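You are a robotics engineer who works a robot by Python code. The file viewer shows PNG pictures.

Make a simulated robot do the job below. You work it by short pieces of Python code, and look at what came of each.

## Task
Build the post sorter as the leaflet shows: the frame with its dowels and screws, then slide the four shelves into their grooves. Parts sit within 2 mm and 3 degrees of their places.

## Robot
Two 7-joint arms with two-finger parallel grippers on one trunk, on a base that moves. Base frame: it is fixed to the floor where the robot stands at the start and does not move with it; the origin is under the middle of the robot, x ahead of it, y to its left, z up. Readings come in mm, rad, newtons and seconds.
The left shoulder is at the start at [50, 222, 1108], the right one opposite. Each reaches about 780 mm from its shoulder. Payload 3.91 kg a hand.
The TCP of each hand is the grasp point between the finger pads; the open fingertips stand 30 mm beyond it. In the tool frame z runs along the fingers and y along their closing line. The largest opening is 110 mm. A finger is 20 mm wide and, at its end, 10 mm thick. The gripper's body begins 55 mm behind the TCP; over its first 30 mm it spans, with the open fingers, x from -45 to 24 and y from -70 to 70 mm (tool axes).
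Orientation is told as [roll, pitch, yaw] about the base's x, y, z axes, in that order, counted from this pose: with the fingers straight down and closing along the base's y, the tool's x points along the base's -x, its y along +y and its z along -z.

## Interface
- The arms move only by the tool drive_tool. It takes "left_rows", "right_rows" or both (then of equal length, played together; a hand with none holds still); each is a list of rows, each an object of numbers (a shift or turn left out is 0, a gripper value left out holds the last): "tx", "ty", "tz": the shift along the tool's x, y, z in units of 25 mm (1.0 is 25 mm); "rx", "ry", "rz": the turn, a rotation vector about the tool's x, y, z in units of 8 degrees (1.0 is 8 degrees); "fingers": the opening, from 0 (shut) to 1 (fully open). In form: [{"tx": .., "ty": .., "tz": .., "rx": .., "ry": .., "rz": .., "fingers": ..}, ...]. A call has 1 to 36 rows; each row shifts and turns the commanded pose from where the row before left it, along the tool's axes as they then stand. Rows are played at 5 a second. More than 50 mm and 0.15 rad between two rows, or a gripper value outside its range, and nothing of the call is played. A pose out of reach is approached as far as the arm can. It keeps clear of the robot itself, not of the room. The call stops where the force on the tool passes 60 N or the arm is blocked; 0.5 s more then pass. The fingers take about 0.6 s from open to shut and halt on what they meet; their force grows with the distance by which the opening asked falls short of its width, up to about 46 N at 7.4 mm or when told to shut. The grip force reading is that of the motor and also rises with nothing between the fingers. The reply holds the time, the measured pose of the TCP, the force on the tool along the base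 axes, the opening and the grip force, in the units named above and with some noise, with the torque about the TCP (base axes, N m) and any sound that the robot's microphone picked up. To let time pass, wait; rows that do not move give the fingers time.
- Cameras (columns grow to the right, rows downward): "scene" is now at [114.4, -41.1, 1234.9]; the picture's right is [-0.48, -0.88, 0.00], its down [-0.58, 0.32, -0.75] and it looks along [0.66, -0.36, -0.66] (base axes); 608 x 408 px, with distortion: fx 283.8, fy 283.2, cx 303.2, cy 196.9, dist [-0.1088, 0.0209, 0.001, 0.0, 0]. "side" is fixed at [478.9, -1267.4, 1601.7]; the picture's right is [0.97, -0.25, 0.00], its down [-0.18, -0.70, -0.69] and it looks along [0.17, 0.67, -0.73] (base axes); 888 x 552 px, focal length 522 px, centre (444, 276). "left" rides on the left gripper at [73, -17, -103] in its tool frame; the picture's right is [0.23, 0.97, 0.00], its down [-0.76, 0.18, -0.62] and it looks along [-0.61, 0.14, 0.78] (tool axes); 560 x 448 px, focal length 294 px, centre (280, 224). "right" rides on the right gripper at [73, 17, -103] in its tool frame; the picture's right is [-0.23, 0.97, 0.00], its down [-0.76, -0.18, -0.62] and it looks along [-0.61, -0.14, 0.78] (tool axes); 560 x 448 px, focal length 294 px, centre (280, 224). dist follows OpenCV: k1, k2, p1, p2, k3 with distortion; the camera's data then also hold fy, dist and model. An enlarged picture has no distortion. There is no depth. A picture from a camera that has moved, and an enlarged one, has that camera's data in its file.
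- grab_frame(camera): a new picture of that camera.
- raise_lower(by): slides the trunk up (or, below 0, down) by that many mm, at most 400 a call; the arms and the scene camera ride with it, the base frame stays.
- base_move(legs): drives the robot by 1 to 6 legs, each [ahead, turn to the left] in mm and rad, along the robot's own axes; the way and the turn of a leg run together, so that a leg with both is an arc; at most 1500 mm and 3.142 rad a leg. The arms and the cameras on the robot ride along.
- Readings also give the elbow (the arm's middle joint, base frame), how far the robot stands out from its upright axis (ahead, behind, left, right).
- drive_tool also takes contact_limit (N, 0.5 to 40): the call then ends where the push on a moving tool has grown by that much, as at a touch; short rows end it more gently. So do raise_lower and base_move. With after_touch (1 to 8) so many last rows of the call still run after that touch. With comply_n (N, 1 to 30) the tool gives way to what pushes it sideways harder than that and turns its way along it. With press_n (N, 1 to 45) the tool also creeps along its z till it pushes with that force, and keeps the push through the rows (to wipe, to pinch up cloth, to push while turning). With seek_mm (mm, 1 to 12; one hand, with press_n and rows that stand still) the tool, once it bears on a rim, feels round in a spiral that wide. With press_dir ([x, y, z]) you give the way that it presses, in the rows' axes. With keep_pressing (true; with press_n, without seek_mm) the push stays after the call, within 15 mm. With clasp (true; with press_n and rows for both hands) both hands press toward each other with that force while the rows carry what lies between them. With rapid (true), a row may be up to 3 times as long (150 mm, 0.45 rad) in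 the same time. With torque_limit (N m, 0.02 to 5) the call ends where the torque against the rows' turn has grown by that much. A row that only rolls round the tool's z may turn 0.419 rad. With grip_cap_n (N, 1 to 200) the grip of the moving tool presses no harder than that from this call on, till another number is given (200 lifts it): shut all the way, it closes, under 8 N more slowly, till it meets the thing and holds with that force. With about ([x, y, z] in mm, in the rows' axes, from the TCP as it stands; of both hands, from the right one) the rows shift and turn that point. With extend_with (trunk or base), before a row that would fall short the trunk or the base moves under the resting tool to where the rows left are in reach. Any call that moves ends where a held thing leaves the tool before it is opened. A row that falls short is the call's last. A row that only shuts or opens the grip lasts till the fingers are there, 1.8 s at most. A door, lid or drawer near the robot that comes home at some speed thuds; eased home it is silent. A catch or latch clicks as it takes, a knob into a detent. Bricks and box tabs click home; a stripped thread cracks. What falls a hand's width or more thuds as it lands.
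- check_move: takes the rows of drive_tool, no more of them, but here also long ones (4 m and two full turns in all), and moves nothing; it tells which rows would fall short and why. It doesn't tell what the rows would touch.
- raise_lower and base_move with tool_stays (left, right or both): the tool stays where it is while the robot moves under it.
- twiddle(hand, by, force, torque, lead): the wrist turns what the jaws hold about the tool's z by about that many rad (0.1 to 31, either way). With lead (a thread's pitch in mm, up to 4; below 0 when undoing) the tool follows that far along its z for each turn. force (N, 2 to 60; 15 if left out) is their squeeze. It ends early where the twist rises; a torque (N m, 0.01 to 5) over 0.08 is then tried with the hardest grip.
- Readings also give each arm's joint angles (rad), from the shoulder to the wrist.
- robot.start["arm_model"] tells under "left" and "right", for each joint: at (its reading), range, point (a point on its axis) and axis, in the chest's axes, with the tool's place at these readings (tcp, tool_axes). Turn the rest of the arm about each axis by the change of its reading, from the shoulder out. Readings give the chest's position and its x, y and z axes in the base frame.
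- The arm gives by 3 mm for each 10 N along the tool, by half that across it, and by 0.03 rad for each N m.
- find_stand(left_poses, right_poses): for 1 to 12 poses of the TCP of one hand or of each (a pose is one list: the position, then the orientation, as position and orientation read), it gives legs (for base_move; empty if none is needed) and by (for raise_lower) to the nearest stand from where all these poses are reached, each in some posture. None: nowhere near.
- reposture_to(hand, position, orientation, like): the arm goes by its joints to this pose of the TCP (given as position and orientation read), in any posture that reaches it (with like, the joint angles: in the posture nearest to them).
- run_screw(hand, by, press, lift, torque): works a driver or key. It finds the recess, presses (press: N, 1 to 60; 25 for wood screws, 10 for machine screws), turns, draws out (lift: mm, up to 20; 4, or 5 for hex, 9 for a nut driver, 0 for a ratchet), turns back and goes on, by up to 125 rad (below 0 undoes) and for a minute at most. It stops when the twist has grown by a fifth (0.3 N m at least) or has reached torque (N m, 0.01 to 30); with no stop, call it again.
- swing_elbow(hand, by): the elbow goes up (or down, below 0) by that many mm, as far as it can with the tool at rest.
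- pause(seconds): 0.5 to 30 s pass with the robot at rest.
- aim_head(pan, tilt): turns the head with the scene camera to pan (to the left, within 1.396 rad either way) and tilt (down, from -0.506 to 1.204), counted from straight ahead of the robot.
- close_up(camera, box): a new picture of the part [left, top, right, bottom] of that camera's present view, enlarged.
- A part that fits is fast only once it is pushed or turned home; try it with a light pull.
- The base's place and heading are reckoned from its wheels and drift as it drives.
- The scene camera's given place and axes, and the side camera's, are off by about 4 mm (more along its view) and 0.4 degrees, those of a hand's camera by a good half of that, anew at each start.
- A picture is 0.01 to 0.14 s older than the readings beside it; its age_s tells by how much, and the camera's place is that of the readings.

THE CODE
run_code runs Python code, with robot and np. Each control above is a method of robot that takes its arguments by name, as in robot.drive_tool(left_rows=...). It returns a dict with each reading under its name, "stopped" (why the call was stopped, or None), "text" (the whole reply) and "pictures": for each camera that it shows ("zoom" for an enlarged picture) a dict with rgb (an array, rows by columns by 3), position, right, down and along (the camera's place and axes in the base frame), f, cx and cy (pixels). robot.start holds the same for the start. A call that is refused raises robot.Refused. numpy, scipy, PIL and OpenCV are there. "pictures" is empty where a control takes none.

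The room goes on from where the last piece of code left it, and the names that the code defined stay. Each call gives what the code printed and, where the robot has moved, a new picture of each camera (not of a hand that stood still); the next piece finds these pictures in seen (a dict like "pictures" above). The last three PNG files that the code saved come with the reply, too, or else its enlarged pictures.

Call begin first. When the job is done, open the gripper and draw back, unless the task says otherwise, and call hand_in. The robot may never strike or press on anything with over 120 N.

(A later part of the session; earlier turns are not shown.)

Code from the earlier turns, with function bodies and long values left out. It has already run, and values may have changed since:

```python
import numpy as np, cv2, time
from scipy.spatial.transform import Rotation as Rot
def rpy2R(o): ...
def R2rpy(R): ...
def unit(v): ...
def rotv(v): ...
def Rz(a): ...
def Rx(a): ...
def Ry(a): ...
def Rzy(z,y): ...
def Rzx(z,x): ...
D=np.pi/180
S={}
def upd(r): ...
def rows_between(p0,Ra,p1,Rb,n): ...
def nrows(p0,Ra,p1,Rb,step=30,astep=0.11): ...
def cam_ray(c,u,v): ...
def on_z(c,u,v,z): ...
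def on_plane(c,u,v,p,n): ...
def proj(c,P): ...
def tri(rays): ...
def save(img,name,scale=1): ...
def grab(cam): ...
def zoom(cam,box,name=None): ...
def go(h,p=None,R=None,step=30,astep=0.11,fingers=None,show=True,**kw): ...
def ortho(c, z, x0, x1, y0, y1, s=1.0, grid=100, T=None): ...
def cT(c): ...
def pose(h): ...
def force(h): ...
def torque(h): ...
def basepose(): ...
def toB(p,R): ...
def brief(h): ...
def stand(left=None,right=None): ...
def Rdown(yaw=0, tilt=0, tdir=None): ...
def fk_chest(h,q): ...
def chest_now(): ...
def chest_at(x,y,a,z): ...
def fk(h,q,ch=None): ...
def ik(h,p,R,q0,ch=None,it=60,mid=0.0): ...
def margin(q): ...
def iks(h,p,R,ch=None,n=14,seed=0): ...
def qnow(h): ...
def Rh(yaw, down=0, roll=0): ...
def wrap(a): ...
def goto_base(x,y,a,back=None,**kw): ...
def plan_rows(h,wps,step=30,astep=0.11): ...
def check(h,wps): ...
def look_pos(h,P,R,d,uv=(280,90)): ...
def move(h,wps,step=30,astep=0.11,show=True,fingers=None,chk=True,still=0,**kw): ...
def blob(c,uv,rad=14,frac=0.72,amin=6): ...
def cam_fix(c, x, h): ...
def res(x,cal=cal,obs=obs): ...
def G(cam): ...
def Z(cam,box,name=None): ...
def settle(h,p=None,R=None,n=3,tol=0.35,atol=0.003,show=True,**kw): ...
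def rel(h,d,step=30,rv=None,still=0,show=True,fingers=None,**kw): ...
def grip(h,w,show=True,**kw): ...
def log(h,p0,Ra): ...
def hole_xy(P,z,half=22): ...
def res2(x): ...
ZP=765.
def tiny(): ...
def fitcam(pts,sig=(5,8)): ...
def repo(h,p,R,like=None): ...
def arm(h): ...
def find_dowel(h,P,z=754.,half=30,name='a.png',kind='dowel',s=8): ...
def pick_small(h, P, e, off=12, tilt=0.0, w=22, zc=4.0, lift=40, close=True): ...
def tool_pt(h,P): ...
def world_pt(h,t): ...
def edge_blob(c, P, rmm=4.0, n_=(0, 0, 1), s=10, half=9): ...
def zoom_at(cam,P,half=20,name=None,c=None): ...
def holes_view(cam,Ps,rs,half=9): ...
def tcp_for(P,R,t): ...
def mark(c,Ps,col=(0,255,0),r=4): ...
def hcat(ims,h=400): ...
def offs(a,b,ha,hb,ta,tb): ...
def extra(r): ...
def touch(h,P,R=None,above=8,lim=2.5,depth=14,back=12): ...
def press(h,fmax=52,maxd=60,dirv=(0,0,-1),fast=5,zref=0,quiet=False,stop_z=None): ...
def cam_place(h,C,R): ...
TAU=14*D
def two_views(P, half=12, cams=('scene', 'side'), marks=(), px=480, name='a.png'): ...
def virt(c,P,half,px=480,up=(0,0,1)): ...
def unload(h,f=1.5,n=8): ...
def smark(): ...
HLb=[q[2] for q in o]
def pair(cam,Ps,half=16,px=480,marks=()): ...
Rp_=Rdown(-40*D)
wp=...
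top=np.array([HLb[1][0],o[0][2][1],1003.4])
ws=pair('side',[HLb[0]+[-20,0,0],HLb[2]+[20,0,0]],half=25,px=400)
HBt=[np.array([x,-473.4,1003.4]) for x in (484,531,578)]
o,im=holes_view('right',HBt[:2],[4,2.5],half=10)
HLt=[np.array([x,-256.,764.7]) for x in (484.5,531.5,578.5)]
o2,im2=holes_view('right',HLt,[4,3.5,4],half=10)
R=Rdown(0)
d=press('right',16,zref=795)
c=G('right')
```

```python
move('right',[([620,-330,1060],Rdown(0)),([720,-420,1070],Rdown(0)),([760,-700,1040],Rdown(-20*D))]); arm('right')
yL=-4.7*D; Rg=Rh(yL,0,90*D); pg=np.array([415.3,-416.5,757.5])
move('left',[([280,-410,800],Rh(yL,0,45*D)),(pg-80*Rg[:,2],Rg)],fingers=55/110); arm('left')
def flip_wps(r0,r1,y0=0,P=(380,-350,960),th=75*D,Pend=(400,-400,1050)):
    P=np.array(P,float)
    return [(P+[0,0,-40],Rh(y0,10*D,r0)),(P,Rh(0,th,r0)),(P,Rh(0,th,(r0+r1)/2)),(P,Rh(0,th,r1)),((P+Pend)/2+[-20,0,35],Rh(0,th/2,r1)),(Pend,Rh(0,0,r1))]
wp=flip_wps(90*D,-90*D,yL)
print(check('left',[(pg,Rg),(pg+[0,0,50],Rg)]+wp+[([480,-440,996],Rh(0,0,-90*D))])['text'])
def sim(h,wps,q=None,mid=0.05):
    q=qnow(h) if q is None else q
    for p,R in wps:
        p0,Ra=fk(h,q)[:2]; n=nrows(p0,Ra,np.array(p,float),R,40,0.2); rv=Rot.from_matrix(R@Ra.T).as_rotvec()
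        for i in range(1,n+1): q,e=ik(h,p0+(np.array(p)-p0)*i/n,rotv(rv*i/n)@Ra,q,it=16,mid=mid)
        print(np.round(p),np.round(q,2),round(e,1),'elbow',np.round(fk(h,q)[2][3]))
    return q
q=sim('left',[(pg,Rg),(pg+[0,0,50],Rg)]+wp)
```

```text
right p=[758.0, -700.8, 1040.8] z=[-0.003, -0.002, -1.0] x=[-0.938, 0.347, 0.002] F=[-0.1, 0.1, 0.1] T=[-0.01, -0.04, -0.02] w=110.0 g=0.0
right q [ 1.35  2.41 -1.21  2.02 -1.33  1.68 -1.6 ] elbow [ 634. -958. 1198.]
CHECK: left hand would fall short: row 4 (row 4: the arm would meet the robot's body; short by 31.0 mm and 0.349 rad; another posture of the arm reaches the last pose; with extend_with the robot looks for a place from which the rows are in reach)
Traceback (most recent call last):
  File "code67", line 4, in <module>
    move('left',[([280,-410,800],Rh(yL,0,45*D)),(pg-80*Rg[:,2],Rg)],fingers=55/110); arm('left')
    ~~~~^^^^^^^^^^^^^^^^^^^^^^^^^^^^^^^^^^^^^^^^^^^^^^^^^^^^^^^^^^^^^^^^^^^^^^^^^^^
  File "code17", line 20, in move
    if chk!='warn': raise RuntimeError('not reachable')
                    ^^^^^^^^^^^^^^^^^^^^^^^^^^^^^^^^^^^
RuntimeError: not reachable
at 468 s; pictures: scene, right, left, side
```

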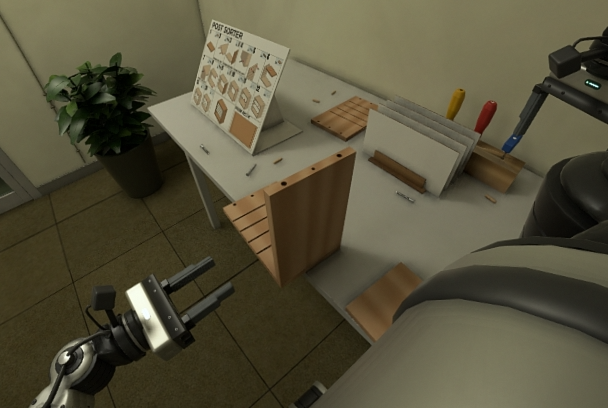

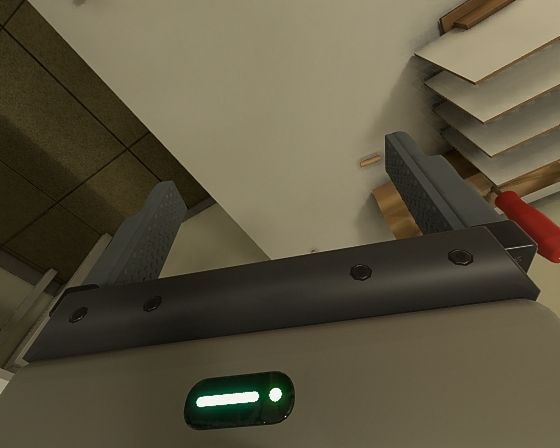

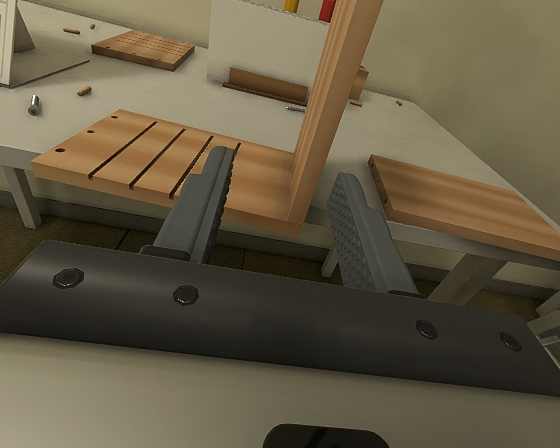

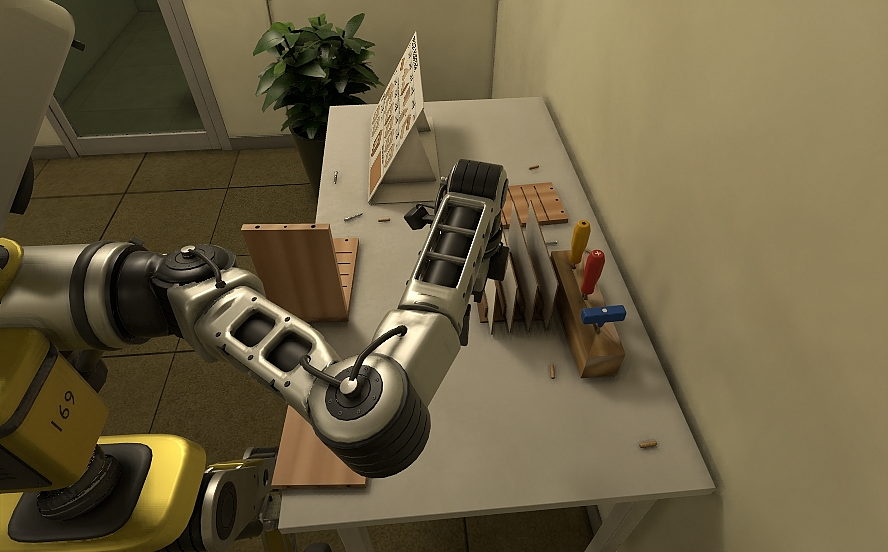

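```python
arm('left'); print(brief('left'), S['chest position'])
def sim(h,wps,q=None,mid=0.05):
    q=qnow(h) if q is None else q
    for p,R in wps:
        p0,Ra=fk(h,q)[:2]; n=nrows(p0,Ra,np.array(p,float),R,40,0.2); rv=Rot.from_matrix(R@Ra.T).as_rotvec()
        for i in range(1,n+1): q,e=ik(h,p0+(np.array(p)-p0)*i/n,rotv(rv*i/n)@Ra,q,it=16,mid=mid)
        print(np.round(p),np.round(q,2),round(e,1),'elbow',np.round(fk(h,q)[2][3]))
    return q
def flip_wps(r0,r1,y0=0,P=(380,-350,960),th=75*D,Pend=(400,-400,1050)):
    P=np.array(P,float)
    return [(P+[0,0,-40],Rh(y0,10*D,r0)),(P,Rh(0,th,r0)),(P,Rh(0,th,(r0+r1)/2)),(P,Rh(0,th,r1)),((P+Pend)/2+[-20,0,35],Rh(0,th/2,r1)),(Pend,Rh(0,0,r1))]
for roll in (90,-90):
    Rg=Rh(yL,0,roll*D)
    print(roll,check('left',[([280,-410,800],Rh(yL,0,roll/2*D)),(pg-80*Rg[:,2],Rg),(pg,Rg)])['text'][:200])
    for q in iks('left',pg,Rg,n=10): print('   ',q,np.round(fk('left',q)[2][3]))
```

```text
left q [ 0.27  0.39 -0.82  1.66 -1.09  0.76 -1.59] elbow [-113. -641.  873.]
left p=[280.6, -440.2, 851.6] z=[1.0, -0.005, 0.001] x=[-0.001, -0.001, 1.0] F=[-0.2, -0.0, -0.6] T=[0.02, 0.0, -0.04] w=50.2 g=0.0 [72.8, -813.9, 1140.2]
90 left hand would fall short: row 4, 5 (row 4: the arm would meet the robot's body; short by 31.0 mm and 0.349 rad; another posture of the arm reaches the last pose; with extend_with the robot looks for
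    [ 0.8  -0.07 -1.75  0.73  0.21  0.82  2.23] [  32. -526.  931.]
    [ 0.94 -0.13 -2.16  0.73 -2.39 -0.89 -1.1 ] [  48. -505.  959.]
    [ 0.47 -0.17 -0.83  0.73  2.12 -0.96 -0.49] [  53. -593.  886.]
-90 every row is in reach
    [ 0.67 -0.07 -1.41  0.73 -0.27  0.82 -0.72] [  31. -550.  910.]
    [ 0.94 -0.13 -2.16  0.72 -2.39 -0.89  2.04] [  48. -505.  959.]
    [ 0.51 -0.13 -0.96  0.72  2.28 -0.92  2.61] [  46. -583.  890.]
at 468 s; pictures: scene, side
```

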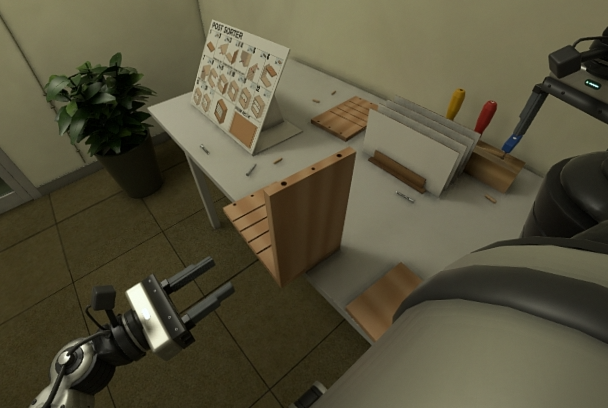

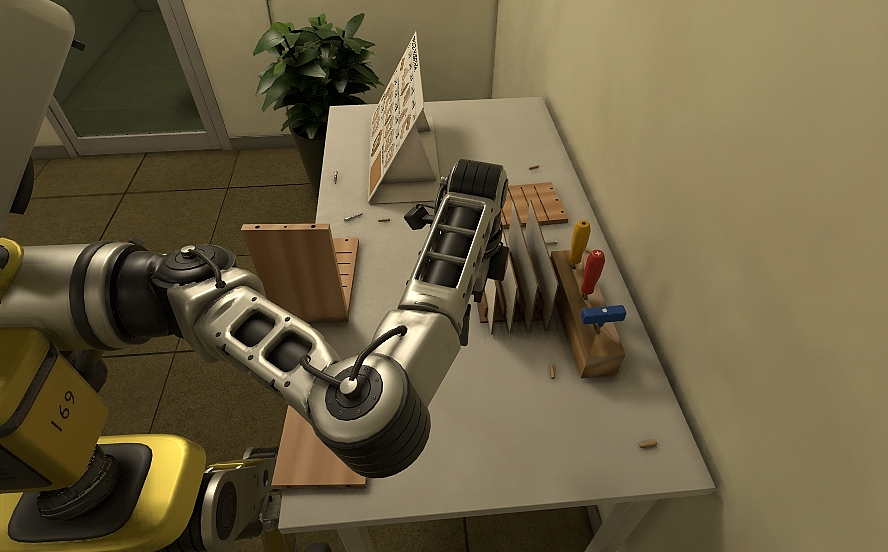

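```python
Rg=Rh(yL,0,-90*D)
move('left',[([280,-410,800],Rh(yL,0,-45*D)),(pg-80*Rg[:,2],Rg)],fingers=55/110); arm('left')
for r1 in (90,-270):
    wp=flip_wps(-90*D,r1*D,yL,P=(380,-350,985))
    print(r1,check('left',[(pg,Rg),(pg+[0,0,50],Rg)]+wp+[([480,-440,996],Rh(0,0,r1*D))])['text'][:260])
    q=sim('left',[(pg,Rg),(pg+[0,0,50],Rg)]+wp)
```

```text
left p=[335.8, -410.4, 756.9] z=[0.997, -0.081, -0.001] x=[0.081, 0.997, -0.001] F=[-1.1, -0.5, -0.1] T=[0.02, 0.02, -0.01] w=55.3 g=0.1
left q [ 0.49  0.13 -1.04  0.97 -0.73  0.92 -0.49] elbow [ -28. -583.  884.]
90 every row is in reach
[ 415. -416.  758.] [ 0.56 -0.1  -1.12  0.73 -0.66  0.87 -0.59] 0.0 elbow [  39. -572.  895.]
[ 415. -416.  808.] [ 0.59  0.02 -1.18  1.03 -0.7   0.71 -0.4 ] 0.0 elbow [   4. -562.  897.]
[ 380. -350.  945.] [ 1.05  0.24 -1.36  1.37 -0.79  0.55  0.23] 0.0 elbow [ -58. -475.  997.]
[ 380. -350.  985.] [ 1.77 -0.16 -1.76  1.12 -1.22  1.21  1.26] 0.0 elbow [  61. -450. 1194.]
[ 380. -350.  985.] [ 1.66 -0.15 -1.6   1.12 -1.4   1.32 -0.28] 0.0 elbow [  58. -446. 1166.]
[ 380. -350.  985.] [ 1.65 -0.15 -1.58  1.12 -1.42  1.33 -1.85] 0.0 elbow [  58. -445. 1162.]
[ 370. -375. 1052.] [ 1.47  0.24 -1.36  1.64 -1.49  0.86 -1.78] 0.0 elbow [ -57. -439. 1114.]
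[ 400 -400 1050] [ 0.95  0.22 -1.15  1.72 -1.43  0.4  -2.26] 0.0 elbow [ -54. -488.  975.]
-270 left hand would fall short: row 13, 14, 15, 16, 17 (row 13: the arm would meet the robot's body; short by 0.0 mm and 0.262 rad; another posture of the arm reaches the last pose; with extend_with the robot looks for a place from which the rows are in reach)
[ 415. -416.  758.] [ 0.56 -0.1  -1.12  0.73 -0.66  0.87 -0.59] 0.0 elbow [  39. -572.  895.]
[ 415. -416.  808.] [ 0.59  0.02 -1.18  1.03 -0.7   0.71 -0.4 ] 0.0 elbow [   4. -562.  897.]
[ 380. -350.  945.] [ 1.05  0.24 -1.36  1.37 -0.79  0.55  0.23] 0.0 elbow [ -58. -475.  997.]
[ 380. -350.  985.] [ 1.77 -0.16 -1.76  1.12 -1.22  1.21  1.26] 0.0 elbow [  61. -450. 1194.]
[ 380. -350.  985.] [ 1.92 -0.2  -1.98  1.12 -0.94  1.08  2.75] 0.0 elbow [  72. -463. 1230.]
[ 380. -350.  985.] [ 2.53 -0.4  -2.57  1.29  0.65  0.83  3.  ] 305.7 elbow [ 116. -570. 1352.]
[ 370. -375. 1052.] [ 2.37 -0.11 -2.48  1.64  0.96  0.49  2.85] 0.0 elbow [  37. -518. 1340.]
[ 400 -400 1050] [ 1.43  0.29 -1.7   1.72  0.89  0.17  2.08] 0.0 elbow [ -72. -444. 1096.]
at 471 s; pictures: scene, left, side
```

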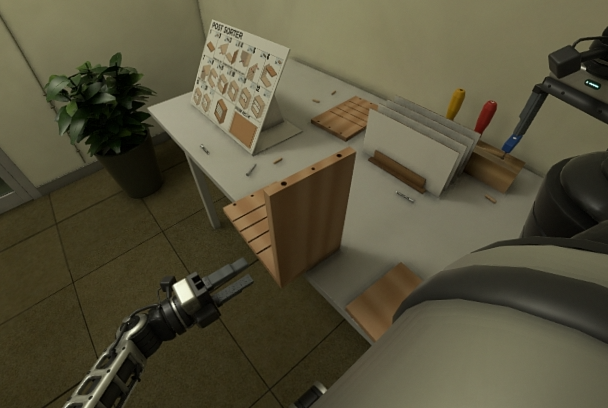

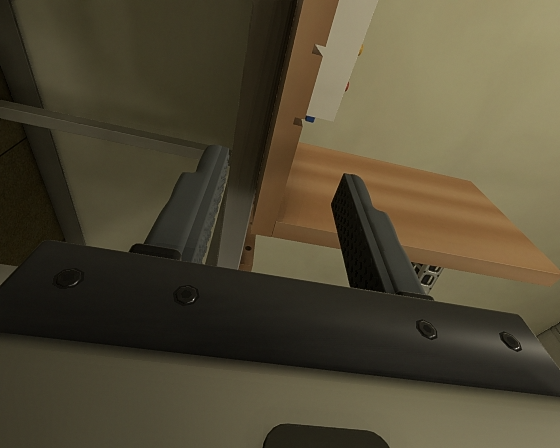

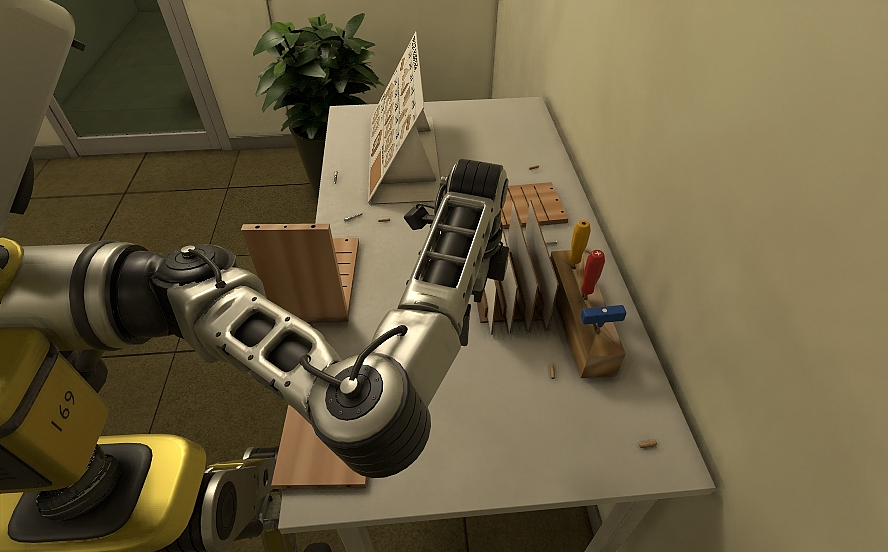

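```python
move('left',[(pg-12*Rg[:,2],Rg)],step=10,contact_limit=5)
settle('left',pg,Rg,n=2,tol=1,contact_limit=5)
grip('left',22); grip('left',0)
rel('left',[0,0,25],step=4,still=3)
```

```text
left p=[403.3, -414.3, 757.4] z=[0.997, -0.08, -0.003] x=[0.08, 0.997, 0.004] F=[1.2, 0.7, 0.3] T=[-0.02, -0.03, 0.02] w=55.3 g=0.1
settled 1 err [-0.72 -1.78 -3.  ] 0.0087
left p=[416.0, -414.7, 760.4] z=[0.996, -0.09, -0.001] x=[0.09, 0.996, 0.003] F=[-0.3, -0.1, 0.0] T=[-0.03, 0.0, 0.01] w=21.9 g=0.0
left p=[415.2, -414.8, 759.2] z=[0.996, -0.089, -0.007] x=[0.089, 0.996, 0.002] F=[0.2, 0.0, -0.7] T=[0.04, 0.14, -0.01] w=15.0 g=46.3
left p=[414.3, -415.1, 783.4] z=[0.996, -0.087, 0.0] x=[0.087, 0.996, 0.002] F=[-0.1, -0.4, -7.5] T=[0.06, 0.45, -0.01] w=15.0 g=46.2
at 481 s; pictures: scene, left, side
```

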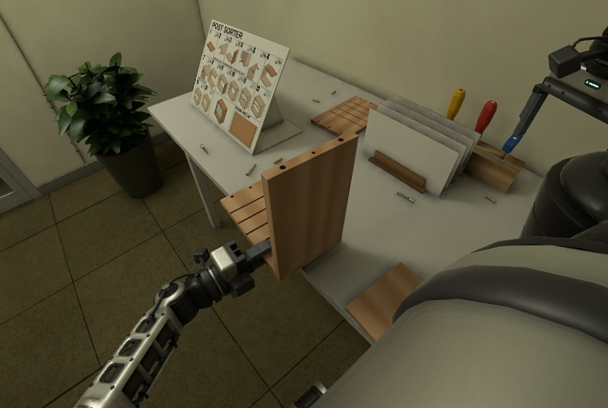

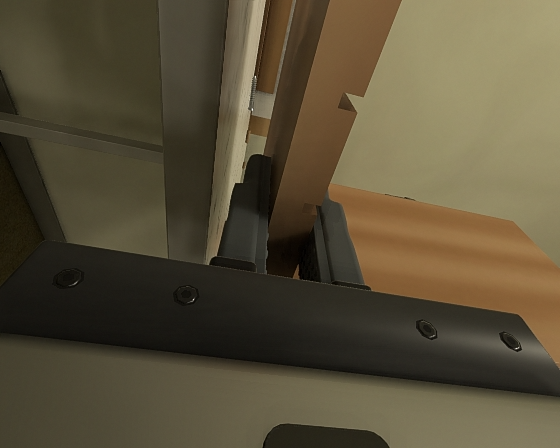

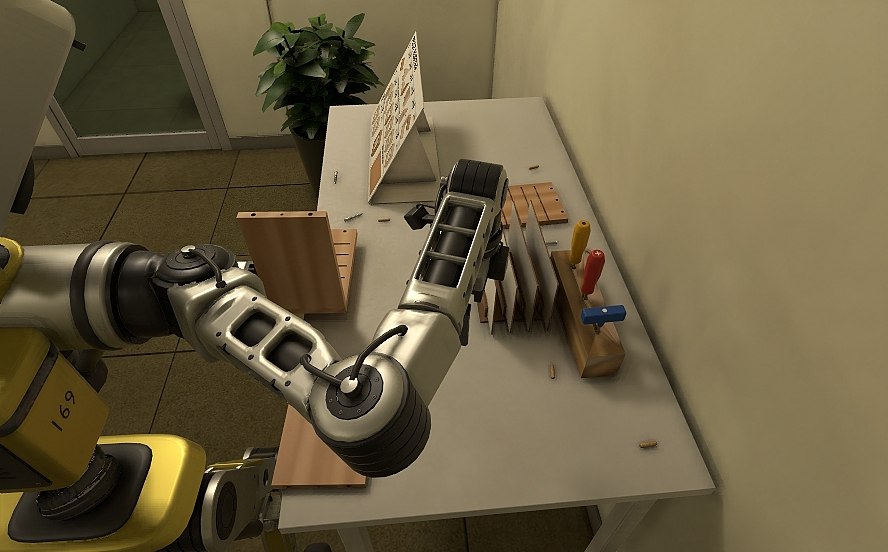

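```python
P=np.array([455,-400,990.]); th=75*D
move('left',[([430,-410,900],Rh(0,5*D,-90*D)),([450,-405,950],Rh(0,40*D,-90*D)),(P,Rh(0,th,-90*D))],step=12,astep=0.05,still=3); arm('left')
print(check('left',[(P,Rh(0,th,0)),(P,Rh(0,th,90*D)),([455,-410,1050],Rh(0,50*D,90*D)),([475,-430,1050],Rh(0,0,90*D))])['text'])
```

```text
left p=[456.8, -399.2, 991.6] z=[0.263, 0.005, -0.965] x=[0.0, 1.0, 0.005] F=[-0.1, 0.5, -7.7] T=[0.05, 0.57, 0.02] w=15.0 g=46.1
left q [ 1.61 -0.4  -1.49  0.96 -1.53  1.38  1.39] elbow [ 128. -474. 1155.]
every row is in reach
at 490 s; pictures: scene, left, side
```

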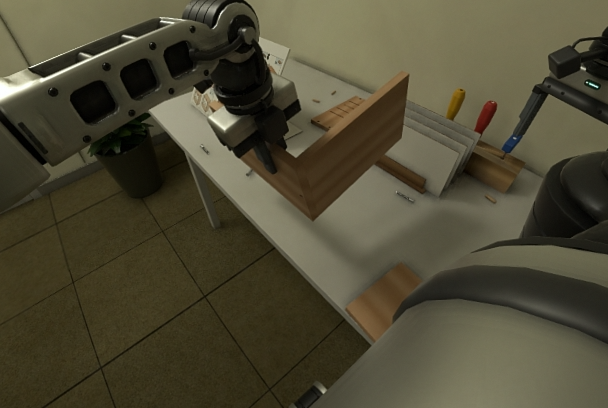

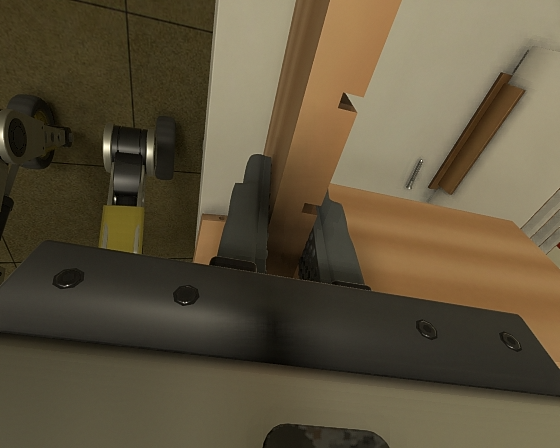

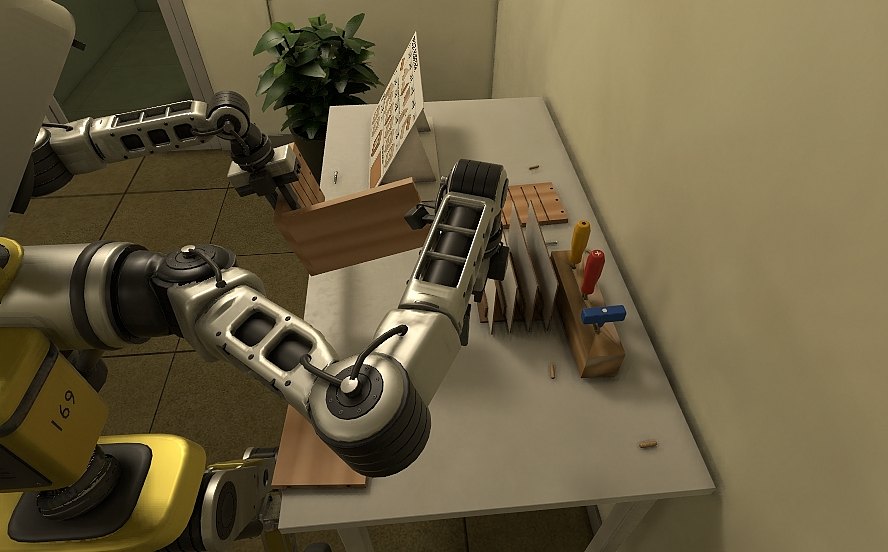

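```python
P=np.array([435,-365,990.])
move('left',[(P,Rh(0,th,-90*D)),(P,Rh(0,th,0)),(P,Rh(0,th,90*D))],step=12,astep=0.06,still=3); arm('left')
move('left',[([445,-390,1050],Rh(0,50*D,90*D)),([475,-430,1050],Rh(0,0,90*D))],step=12,astep=0.05,still=3); arm('left')
```

```text
left p=[433.9, -365.4, 989.4] z=[0.253, -0.006, -0.967] x=[0.007, -1.0, 0.008] F=[0.2, 0.8, -7.3] T=[-0.0, -0.36, 0.02] w=15.0 g=46.0
left q [ 1.59 -0.36 -1.47  0.89 -1.53  1.41 -1.85] elbow [ 118. -468. 1148.]
left p=[474.4, -428.5, 1049.0] z=[1.0, 0.0, -0.002] x=[0.0, -1.0, -0.004] F=[0.5, 0.3, -6.7] T=[-0.02, 0.45, 0.03] w=15.0 g=46.1
left q [ 1.03  0.02 -1.29  1.6  -1.72  0.27 -1.96] elbow [   5. -474.  990.]
at 510 s; pictures: scene, left, side
```

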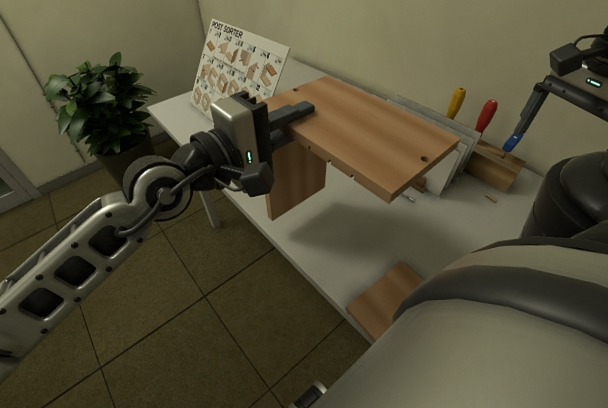

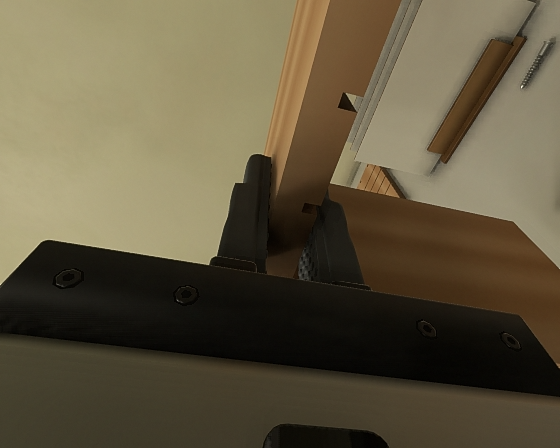

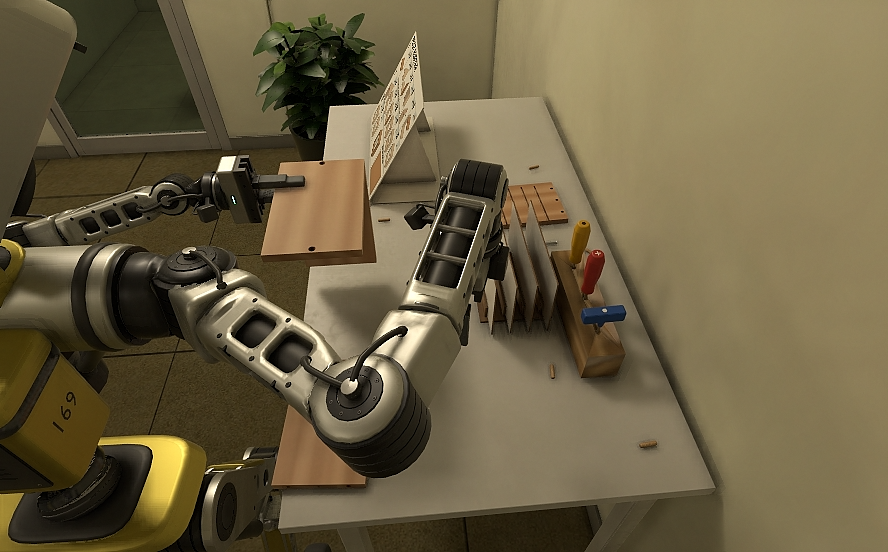

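```python
move('left',[([280,-400,1050],None)],step=15); arm('left')
r=goto_base(243,-660,80*D,back=False); print(brief('left')); print(brief('right')); arm('right'); print(S['chest position'])
R=Rdown(26*D)
wp=[([700,-400,1040],Rdown(0)),([560,-220,960],R),([533,-176,850],R)]
q=sim('right',wp)
```

```text
left p=[281.6, -401.2, 1049.5] z=[1.0, 0.0, -0.002] x=[0.0, -1.0, -0.002] F=[0.9, -0.1, -6.8] T=[-0.03, 0.39, -0.02] w=15.0 g=46.0
left q [ 0.8   0.55 -0.95  1.96 -1.2   0.55 -2.44] elbow [-152. -530.  961.]
legs [[0.0, -0.265], [138.05, 0.0], [0.0, 0.125]]
stopped None base [ 245.03 -657.21    1.4 ]
left p=[375.1, -283.3, 1049.7] z=[0.99, -0.139, -0.003] x=[-0.139, -0.99, -0.003] F=[-0.3, 0.6, -8.0] T=[0.04, 0.45, -0.02] w=15.0 g=45.8
right p=[806.0, -645.2, 1041.0] z=[-0.002, -0.004, -1.0] x=[-0.88, 0.475, -0.0] F=[0.0, 0.3, 0.6] T=[0.02, 0.03, 0.0] w=110.0 g=0.1
right q [ 1.34  2.41 -1.2   2.02 -1.32  1.69 -1.6 ] elbow [ 645. -882. 1191.]
[134.0, -688.4, 1139.0]
[ 700 -400 1040] [ 0.09  1.92 -0.    2.01 -1.21  1.5  -1.33] 0.0 elbow [ 749. -684. 1243.]
[ 560 -220  960] [-1.02  2.5   0.78  1.61 -1.11  1.16 -1.51] 0.0 elbow [ 675. -462. 1257.]
[ 533 -176  850] [-1.15  2.57  0.72  1.38 -1.08  0.94 -1.54] 144.0 elbow [ 663. -436. 1230.]
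at 517 s; pictures: scene, right, left, side
```

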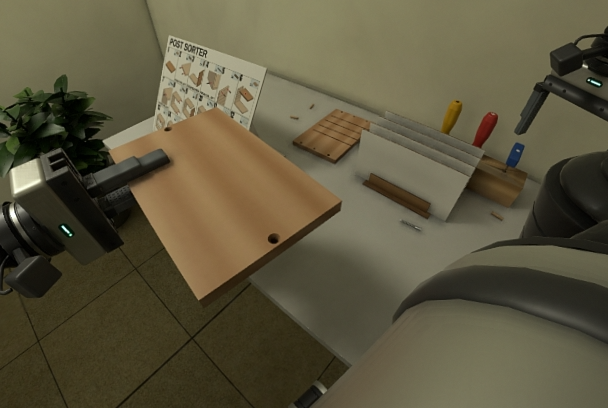

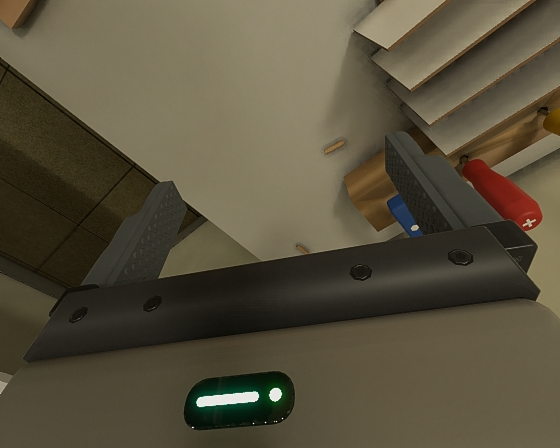

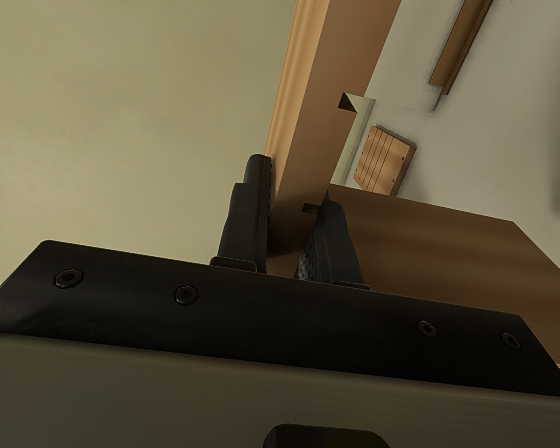

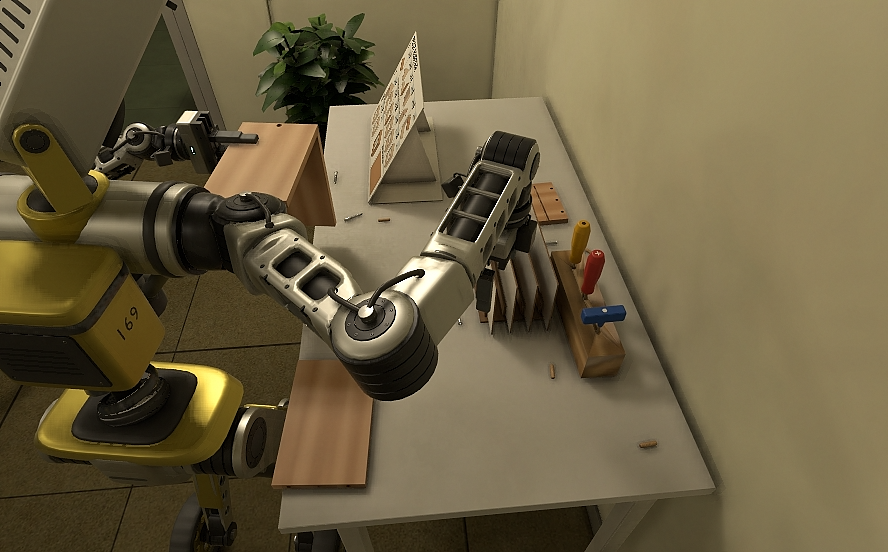

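```python
move('left',[([230,-280,1050],Rh(0,0,90*D))],step=15); arm('left')
R=Rdown(26*D)
move('right',[([700,-400,1040],Rdown(0)),([570,-260,980],R),([540,-185,900],R)],fingers=40/110); arm('right')
move('right',[([533,-176,845],R)],still=2); arm('right')
def view_ortho(h,P,z,half=35,s=8,name='a.png',grid=10):
    P=np.array([P[0],P[1],z]); c=zoom_at(h,P,half*1.2); im=ortho(c,z,P[0]-half,P[0]+half,P[1]-half,P[1]+half,s,grid)
    if name: save(im,name)
    return c,im,(lambda u,v: np.array([P[0]+half-v/s,P[1]+half-u/s,z]))
c,im,px2w=view_ortho('right',[546,-166],754.2)
```

```text
left p=[228.7, -280.0, 1049.1] z=[1.0, -0.003, 0.0] x=[-0.003, -1.0, 0.005] F=[0.0, 0.0, -7.3] T=[0.01, 0.44, -0.01] w=15.0 g=46.0
left q [ 0.41  0.99 -0.55  2.19 -0.85  0.61 -2.69] elbow [-191. -440.  987.]
right p=[541.3, -182.6, 900.2] z=[0.001, -0.003, -1.0] x=[-0.9, -0.437, 0.0] F=[-0.5, -0.5, -0.4] T=[0.02, -0.03, -0.05] w=40.1 g=0.1
right q [ 1.26  0.64 -1.25  1.42 -1.83  1.67 -1.47] elbow [ 673. -438. 1069.]
right p=[531.2, -177.9, 844.7] z=[0.001, 0.006, -1.0] x=[-0.899, -0.439, -0.003] F=[-0.3, 0.1, -0.1] T=[0.0, 0.0, -0.02] w=40.1 g=0.1
right q [ 1.18  0.59 -1.29  1.35 -1.9   1.55 -1.49] elbow [ 661. -437. 1045.]
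at 525 s; pictures: scene, right, left, side, a.png
```

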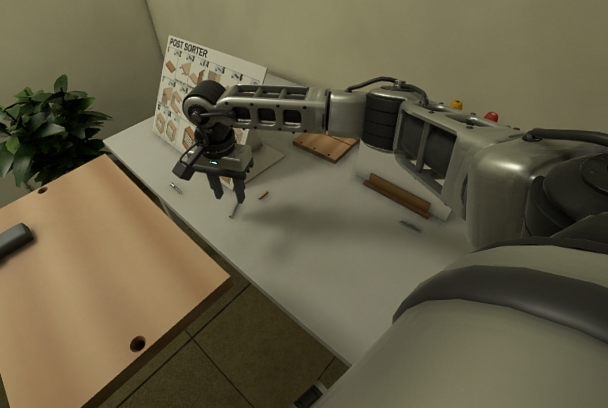

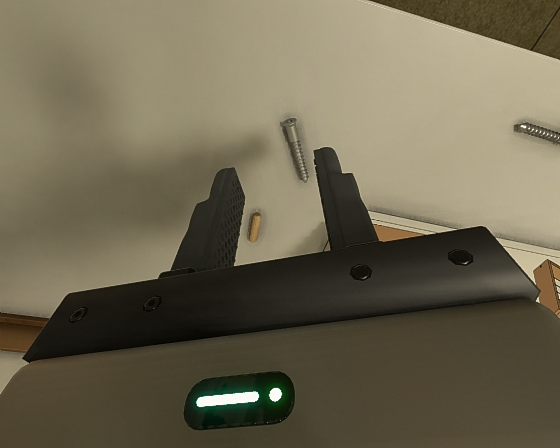

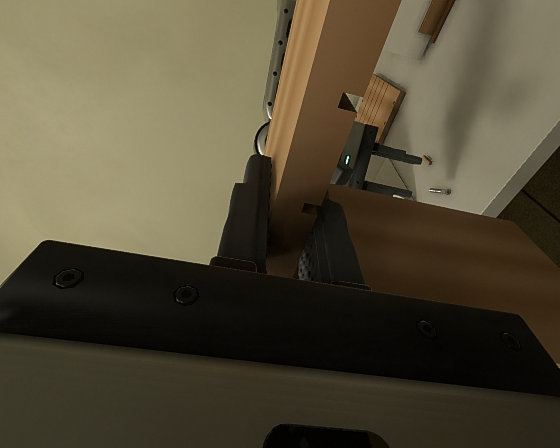

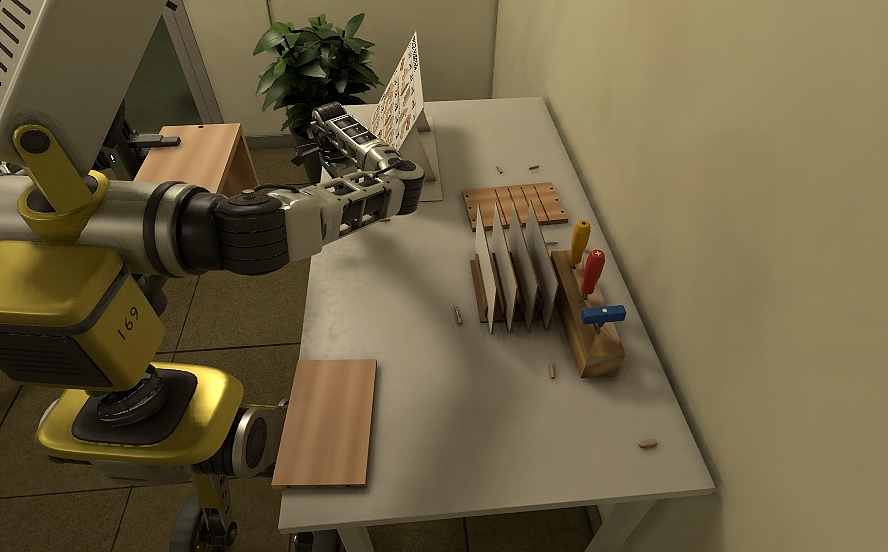

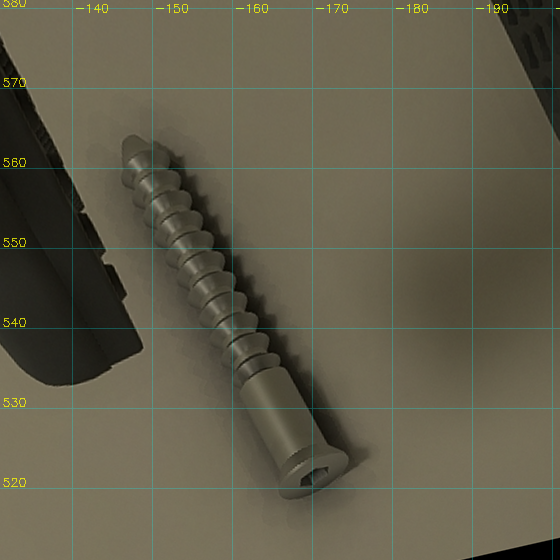

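```python
hd=px2w(313,474); tp=px2w(133,137); e=unit(tp-hd); P=hd+25*e-0.6*e; P[2]=754.1
pick_small('right',P,e,off=10.5,tilt=TAU,w=22)
e3=unit(e+[0,0,-0.032]); sc_t=tool_pt('right',P); se=pose('right')[1].T@e3; print(sc_t,se); TIP=sc_t+25*se; TIP[1]=0
grip('right',0)
rel('right',[0,0,60],step=8)
c=Z('right',[220,110,340,206],'a.png')
move('right',[([570,-240,980],Rdown(10*D)),([720,-380,1060],Rdown(-15*D)),([770,-430,1090],Rh(165*D,60*D))]); arm('right')
```

```text
settled 2 err [ 0.14  0.1  -0.27] 0.0072
STOP stopped in row 8 (right hand): the force on the tool changed by as much as was asked; the commanded pose now lies on the row's line, as far along as the tool got
right p=[527.3, -166.4, 782.0] z=[0.213, 0.117, -0.97] x=[-0.856, -0.456, -0.243] F=[-0.6, -0.7, 0.5] T=[-0.02, -0.04, 0.02] w=21.9 g=0.2
[-10.5   -0.74  31.38] [-0.96  0.    0.27]
right p=[528.3, -167.7, 780.9] z=[0.213, 0.117, -0.97] x=[-0.856, -0.456, -0.243] F=[-0.2, 0.7, -0.1] T=[0.02, 0.0, 0.02] w=5.6 g=46.2
right p=[528.7, -167.2, 842.3] z=[0.213, 0.117, -0.97] x=[-0.856, -0.456, -0.243] F=[0.4, 0.1, -0.6] T=[-0.02, -0.0, 0.01] w=5.6 g=45.7
right p=[772.4, -430.8, 1090.5] z=[-0.485, 0.127, -0.865] x=[-0.836, 0.222, 0.501] F=[-0.6, 0.3, 0.2] T=[-0.01, 0.03, -0.01] w=5.5 g=46.0
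right q [ 1.41  1.66 -1.03  1.53 -1.01  1.92 -1.41] elbow [ 764. -704. 1149.]
at 537 s; pictures: scene, right, side, a.png
```

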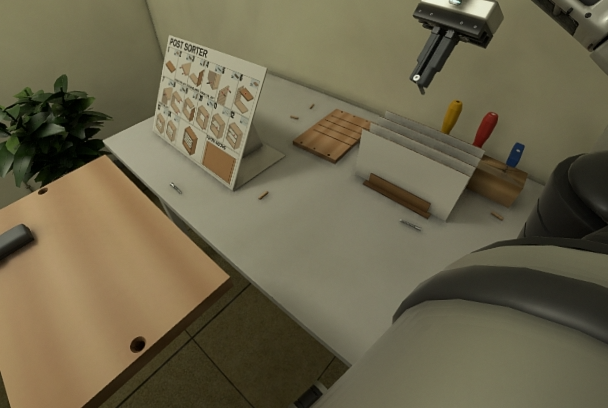

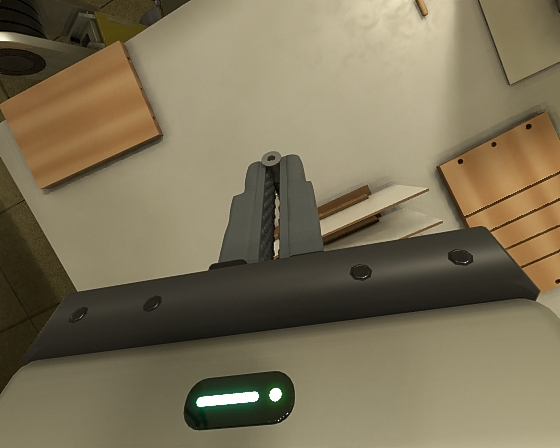

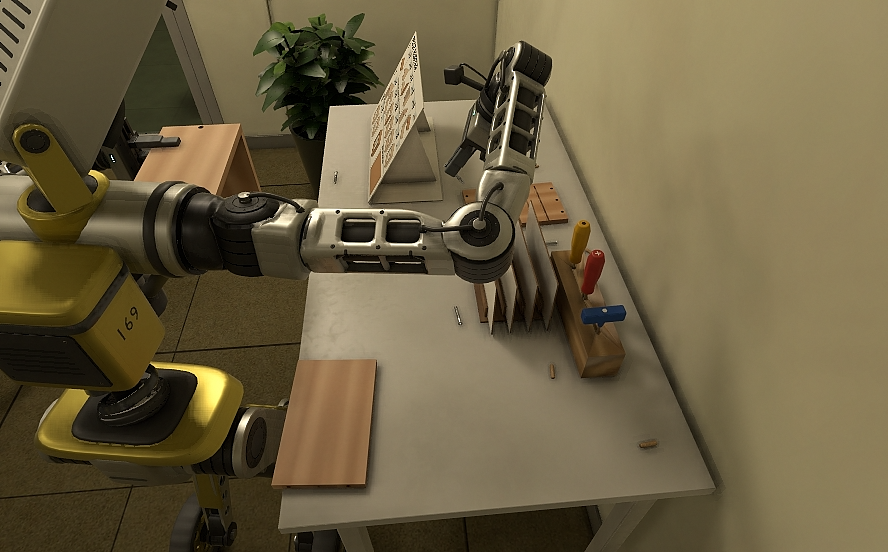

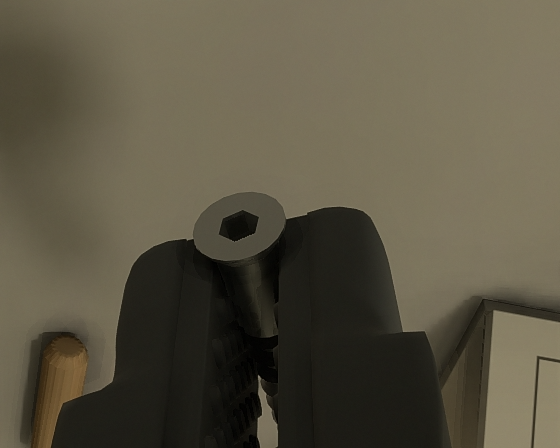

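```python
RS=Rh(-25*D,0,90*D)
move('left',[([420,-310,1035],Rh(-15*D,0,90*D)),([520,-330,1015],RS)],step=15,astep=0.06); arm('left')
settle('left',[520,-330,1006],RS,n=3,tol=1,atol=0.004)
r=rel('left',[0,0,-16],step=1.2,contact_limit=4)
for i in range(3): rel('left',[0,0,-1.3],still=3)
```

```text
left p=[519.6, -331.8, 1015.4] z=[0.908, -0.419, -0.002] x=[-0.419, -0.908, -0.006] F=[0.6, -0.5, -6.6] T=[0.12, 0.39, -0.03] w=15.0 g=45.6
left q [ 0.87  0.04 -1.07  1.47 -1.1   0.75 -2.73] elbow [  82. -340.  949.]
settled 2 err [1.27 1.63 1.3 ] 0.0016
STOP stopped in row 12 (left hand): the force on the tool changed by as much as was asked; the commanded pose now lies on the row's line, as far along as the tool got
left p=[520.0, -330.7, 996.3] z=[0.907, -0.42, 0.001] x=[-0.42, -0.907, -0.005] F=[-1.3, 0.2, -3.0] T=[0.16, 0.02, 0.01] w=15.0 g=46.2
left p=[519.8, -330.9, 996.2] z=[0.907, -0.422, 0.0] x=[-0.422, -0.907, -0.006] F=[2.0, -1.8, 0.6] T=[0.34, 0.15, -0.06] w=15.0 g=46.0
left p=[520.0, -332.1, 995.9] z=[0.906, -0.423, 0.001] x=[-0.423, -0.906, -0.012] F=[0.2, -1.1, 3.4] T=[0.47, 0.25, 0.0] w=15.0 g=46.0
left p=[520.3, -331.7, 995.9] z=[0.906, -0.423, 0.001] x=[-0.423, -0.906, -0.012] F=[-1.9, 0.2, 5.5] T=[0.53, 0.31, 0.0] w=15.0 g=46.1
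at 548 s; pictures: scene, left, side
```

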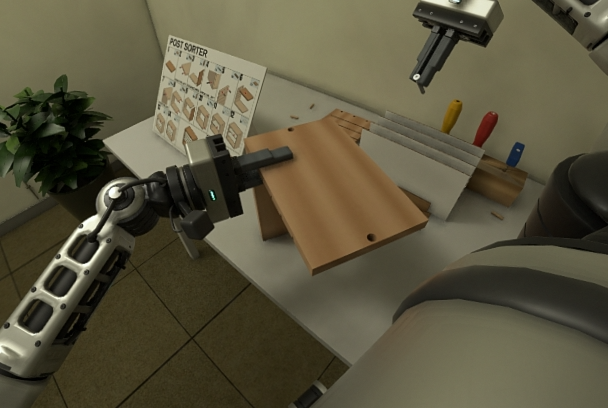

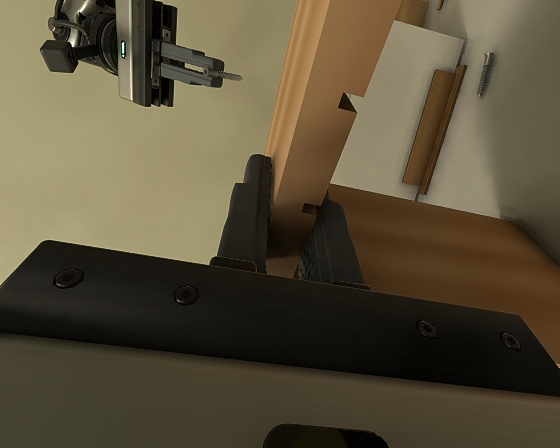

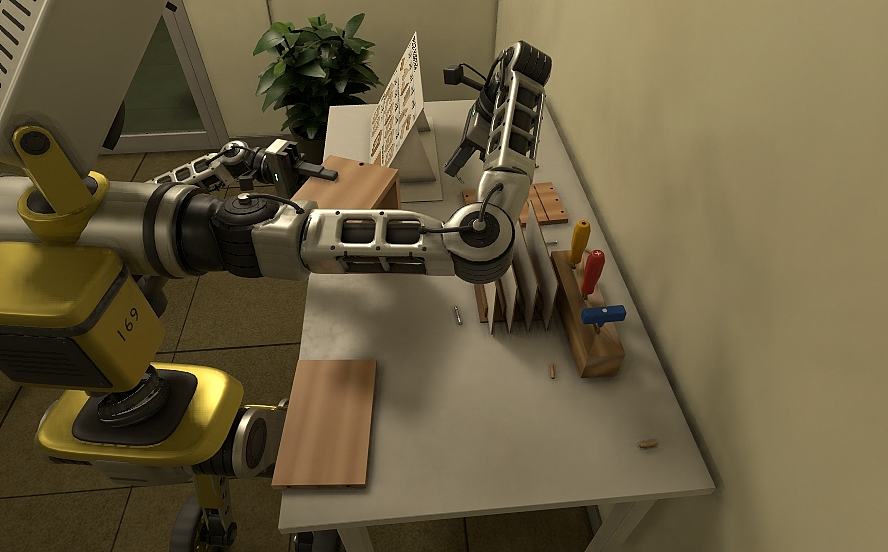

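```python
rel('left',[0,0,2.5],still=3)
Hs=world_pt('left',[-55,0,53.5]); Hs[2]=1003.3; print(Hs)
R=Rh(165*D,55*D); p=look_pos('right',Hs,R,235,(280,85)); print(p)
move('right',[(p,R)],still=2); arm('right')
c,im,px2w=view_ortho('right',Hs,1003.3,half=16,s=14,grid=0)
q,rr,sc_,im=edge_blob(c,Hs,5.0,half=16); print(q,rr,sc_); save(im,'b.png')
```

```text
left p=[519.2, -330.8, 997.4] z=[0.906, -0.423, 0.003] x=[-0.423, -0.906, -0.009] F=[0.4, -0.5, 2.6] T=[0.47, 0.21, -0.03] w=15.0 g=45.9
[ 590.95 -303.64 1003.3 ]
[ 675.4  -332.14 1095.67]
right p=[674.2, -329.8, 1097.2] z=[-0.555, 0.153, -0.818] x=[-0.789, 0.216, 0.575] F=[0.5, -0.7, -0.7] T=[0.01, 0.03, 0.01] w=5.6 g=46.0
right q [ 1.41  1.38 -0.99  1.6  -1.    1.75 -1.09] elbow [ 767. -622. 1132.]
[ 594.05 -300.84 1003.3 ] 5.4 0.045102775
at 551 s; pictures: scene, right, side, a.png, b.png
```

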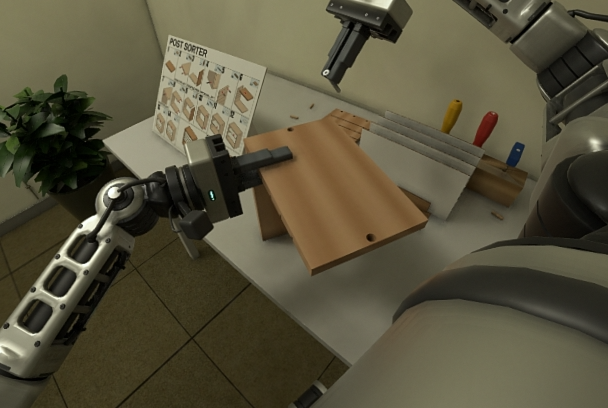

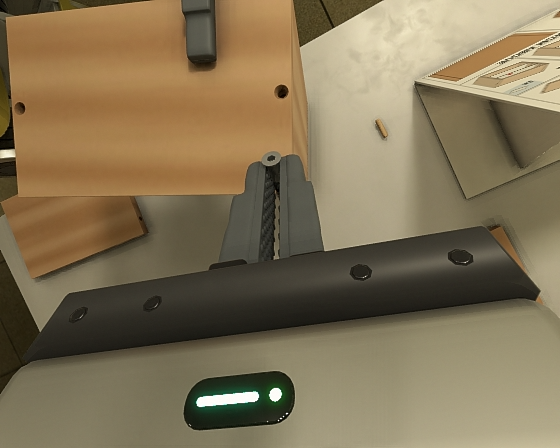

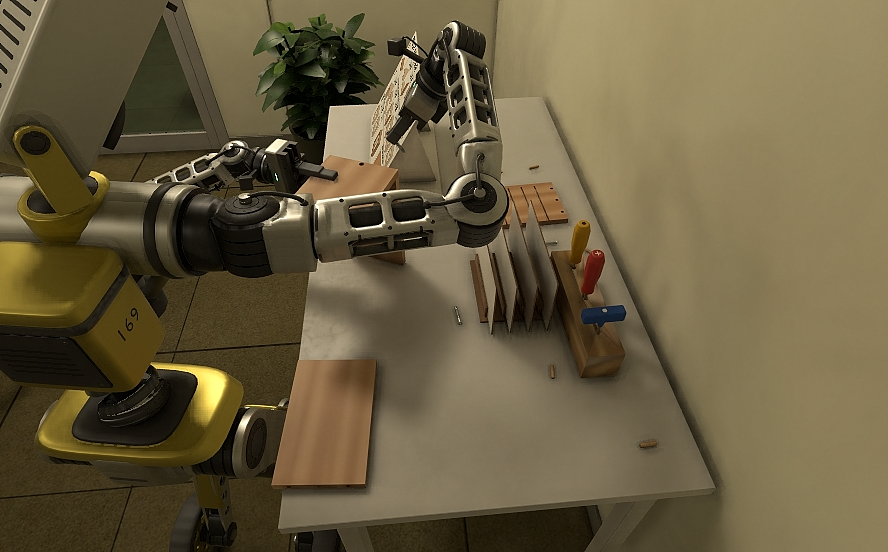

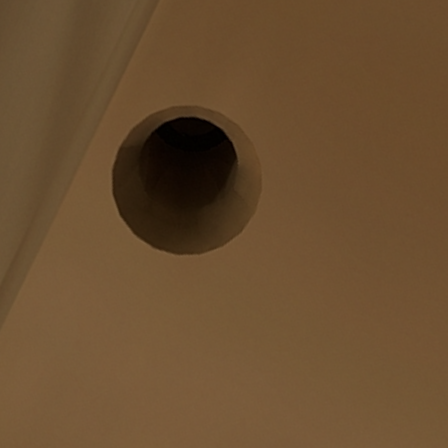

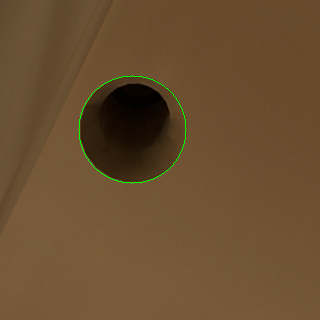

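```python
Hs=q.copy(); Ri=Rh(168*D,np.arctan2(se[2],-se[0]))
move('right',[(tcp_for(Hs+[15,-5,40],Ri,TIP),Ri)],astep=0.08); arm('right')
settle('right',tcp_for(Hs+[0,0,4],Ri,TIP),Ri,n=4,tol=0.8,atol=0.006); arm('right')
va,vb=two_views(Hs+[0,0,18],32)
print(world_pt('right',TIP)-Hs)
```

```text
right p=[636.3, -313.1, 1085.8] z=[-0.941, 0.197, -0.274] x=[-0.267, 0.061, 0.962] F=[0.2, 0.0, -0.4] T=[-0.01, -0.02, 0.02] w=5.6 g=45.9
right q [ 1.1   1.41 -1.02  1.52 -0.37  1.48 -1.46] elbow [ 770. -635. 1117.]
settled 3 err [-1.33 -0.72  0.48] 0.0076
right q [ 1.02  1.39 -1.04  1.55 -0.38  1.4  -1.54] elbow [ 769. -632. 1109.]
[1.63 0.89 3.37]
at 556 s; pictures: scene, right, side, a.png
```

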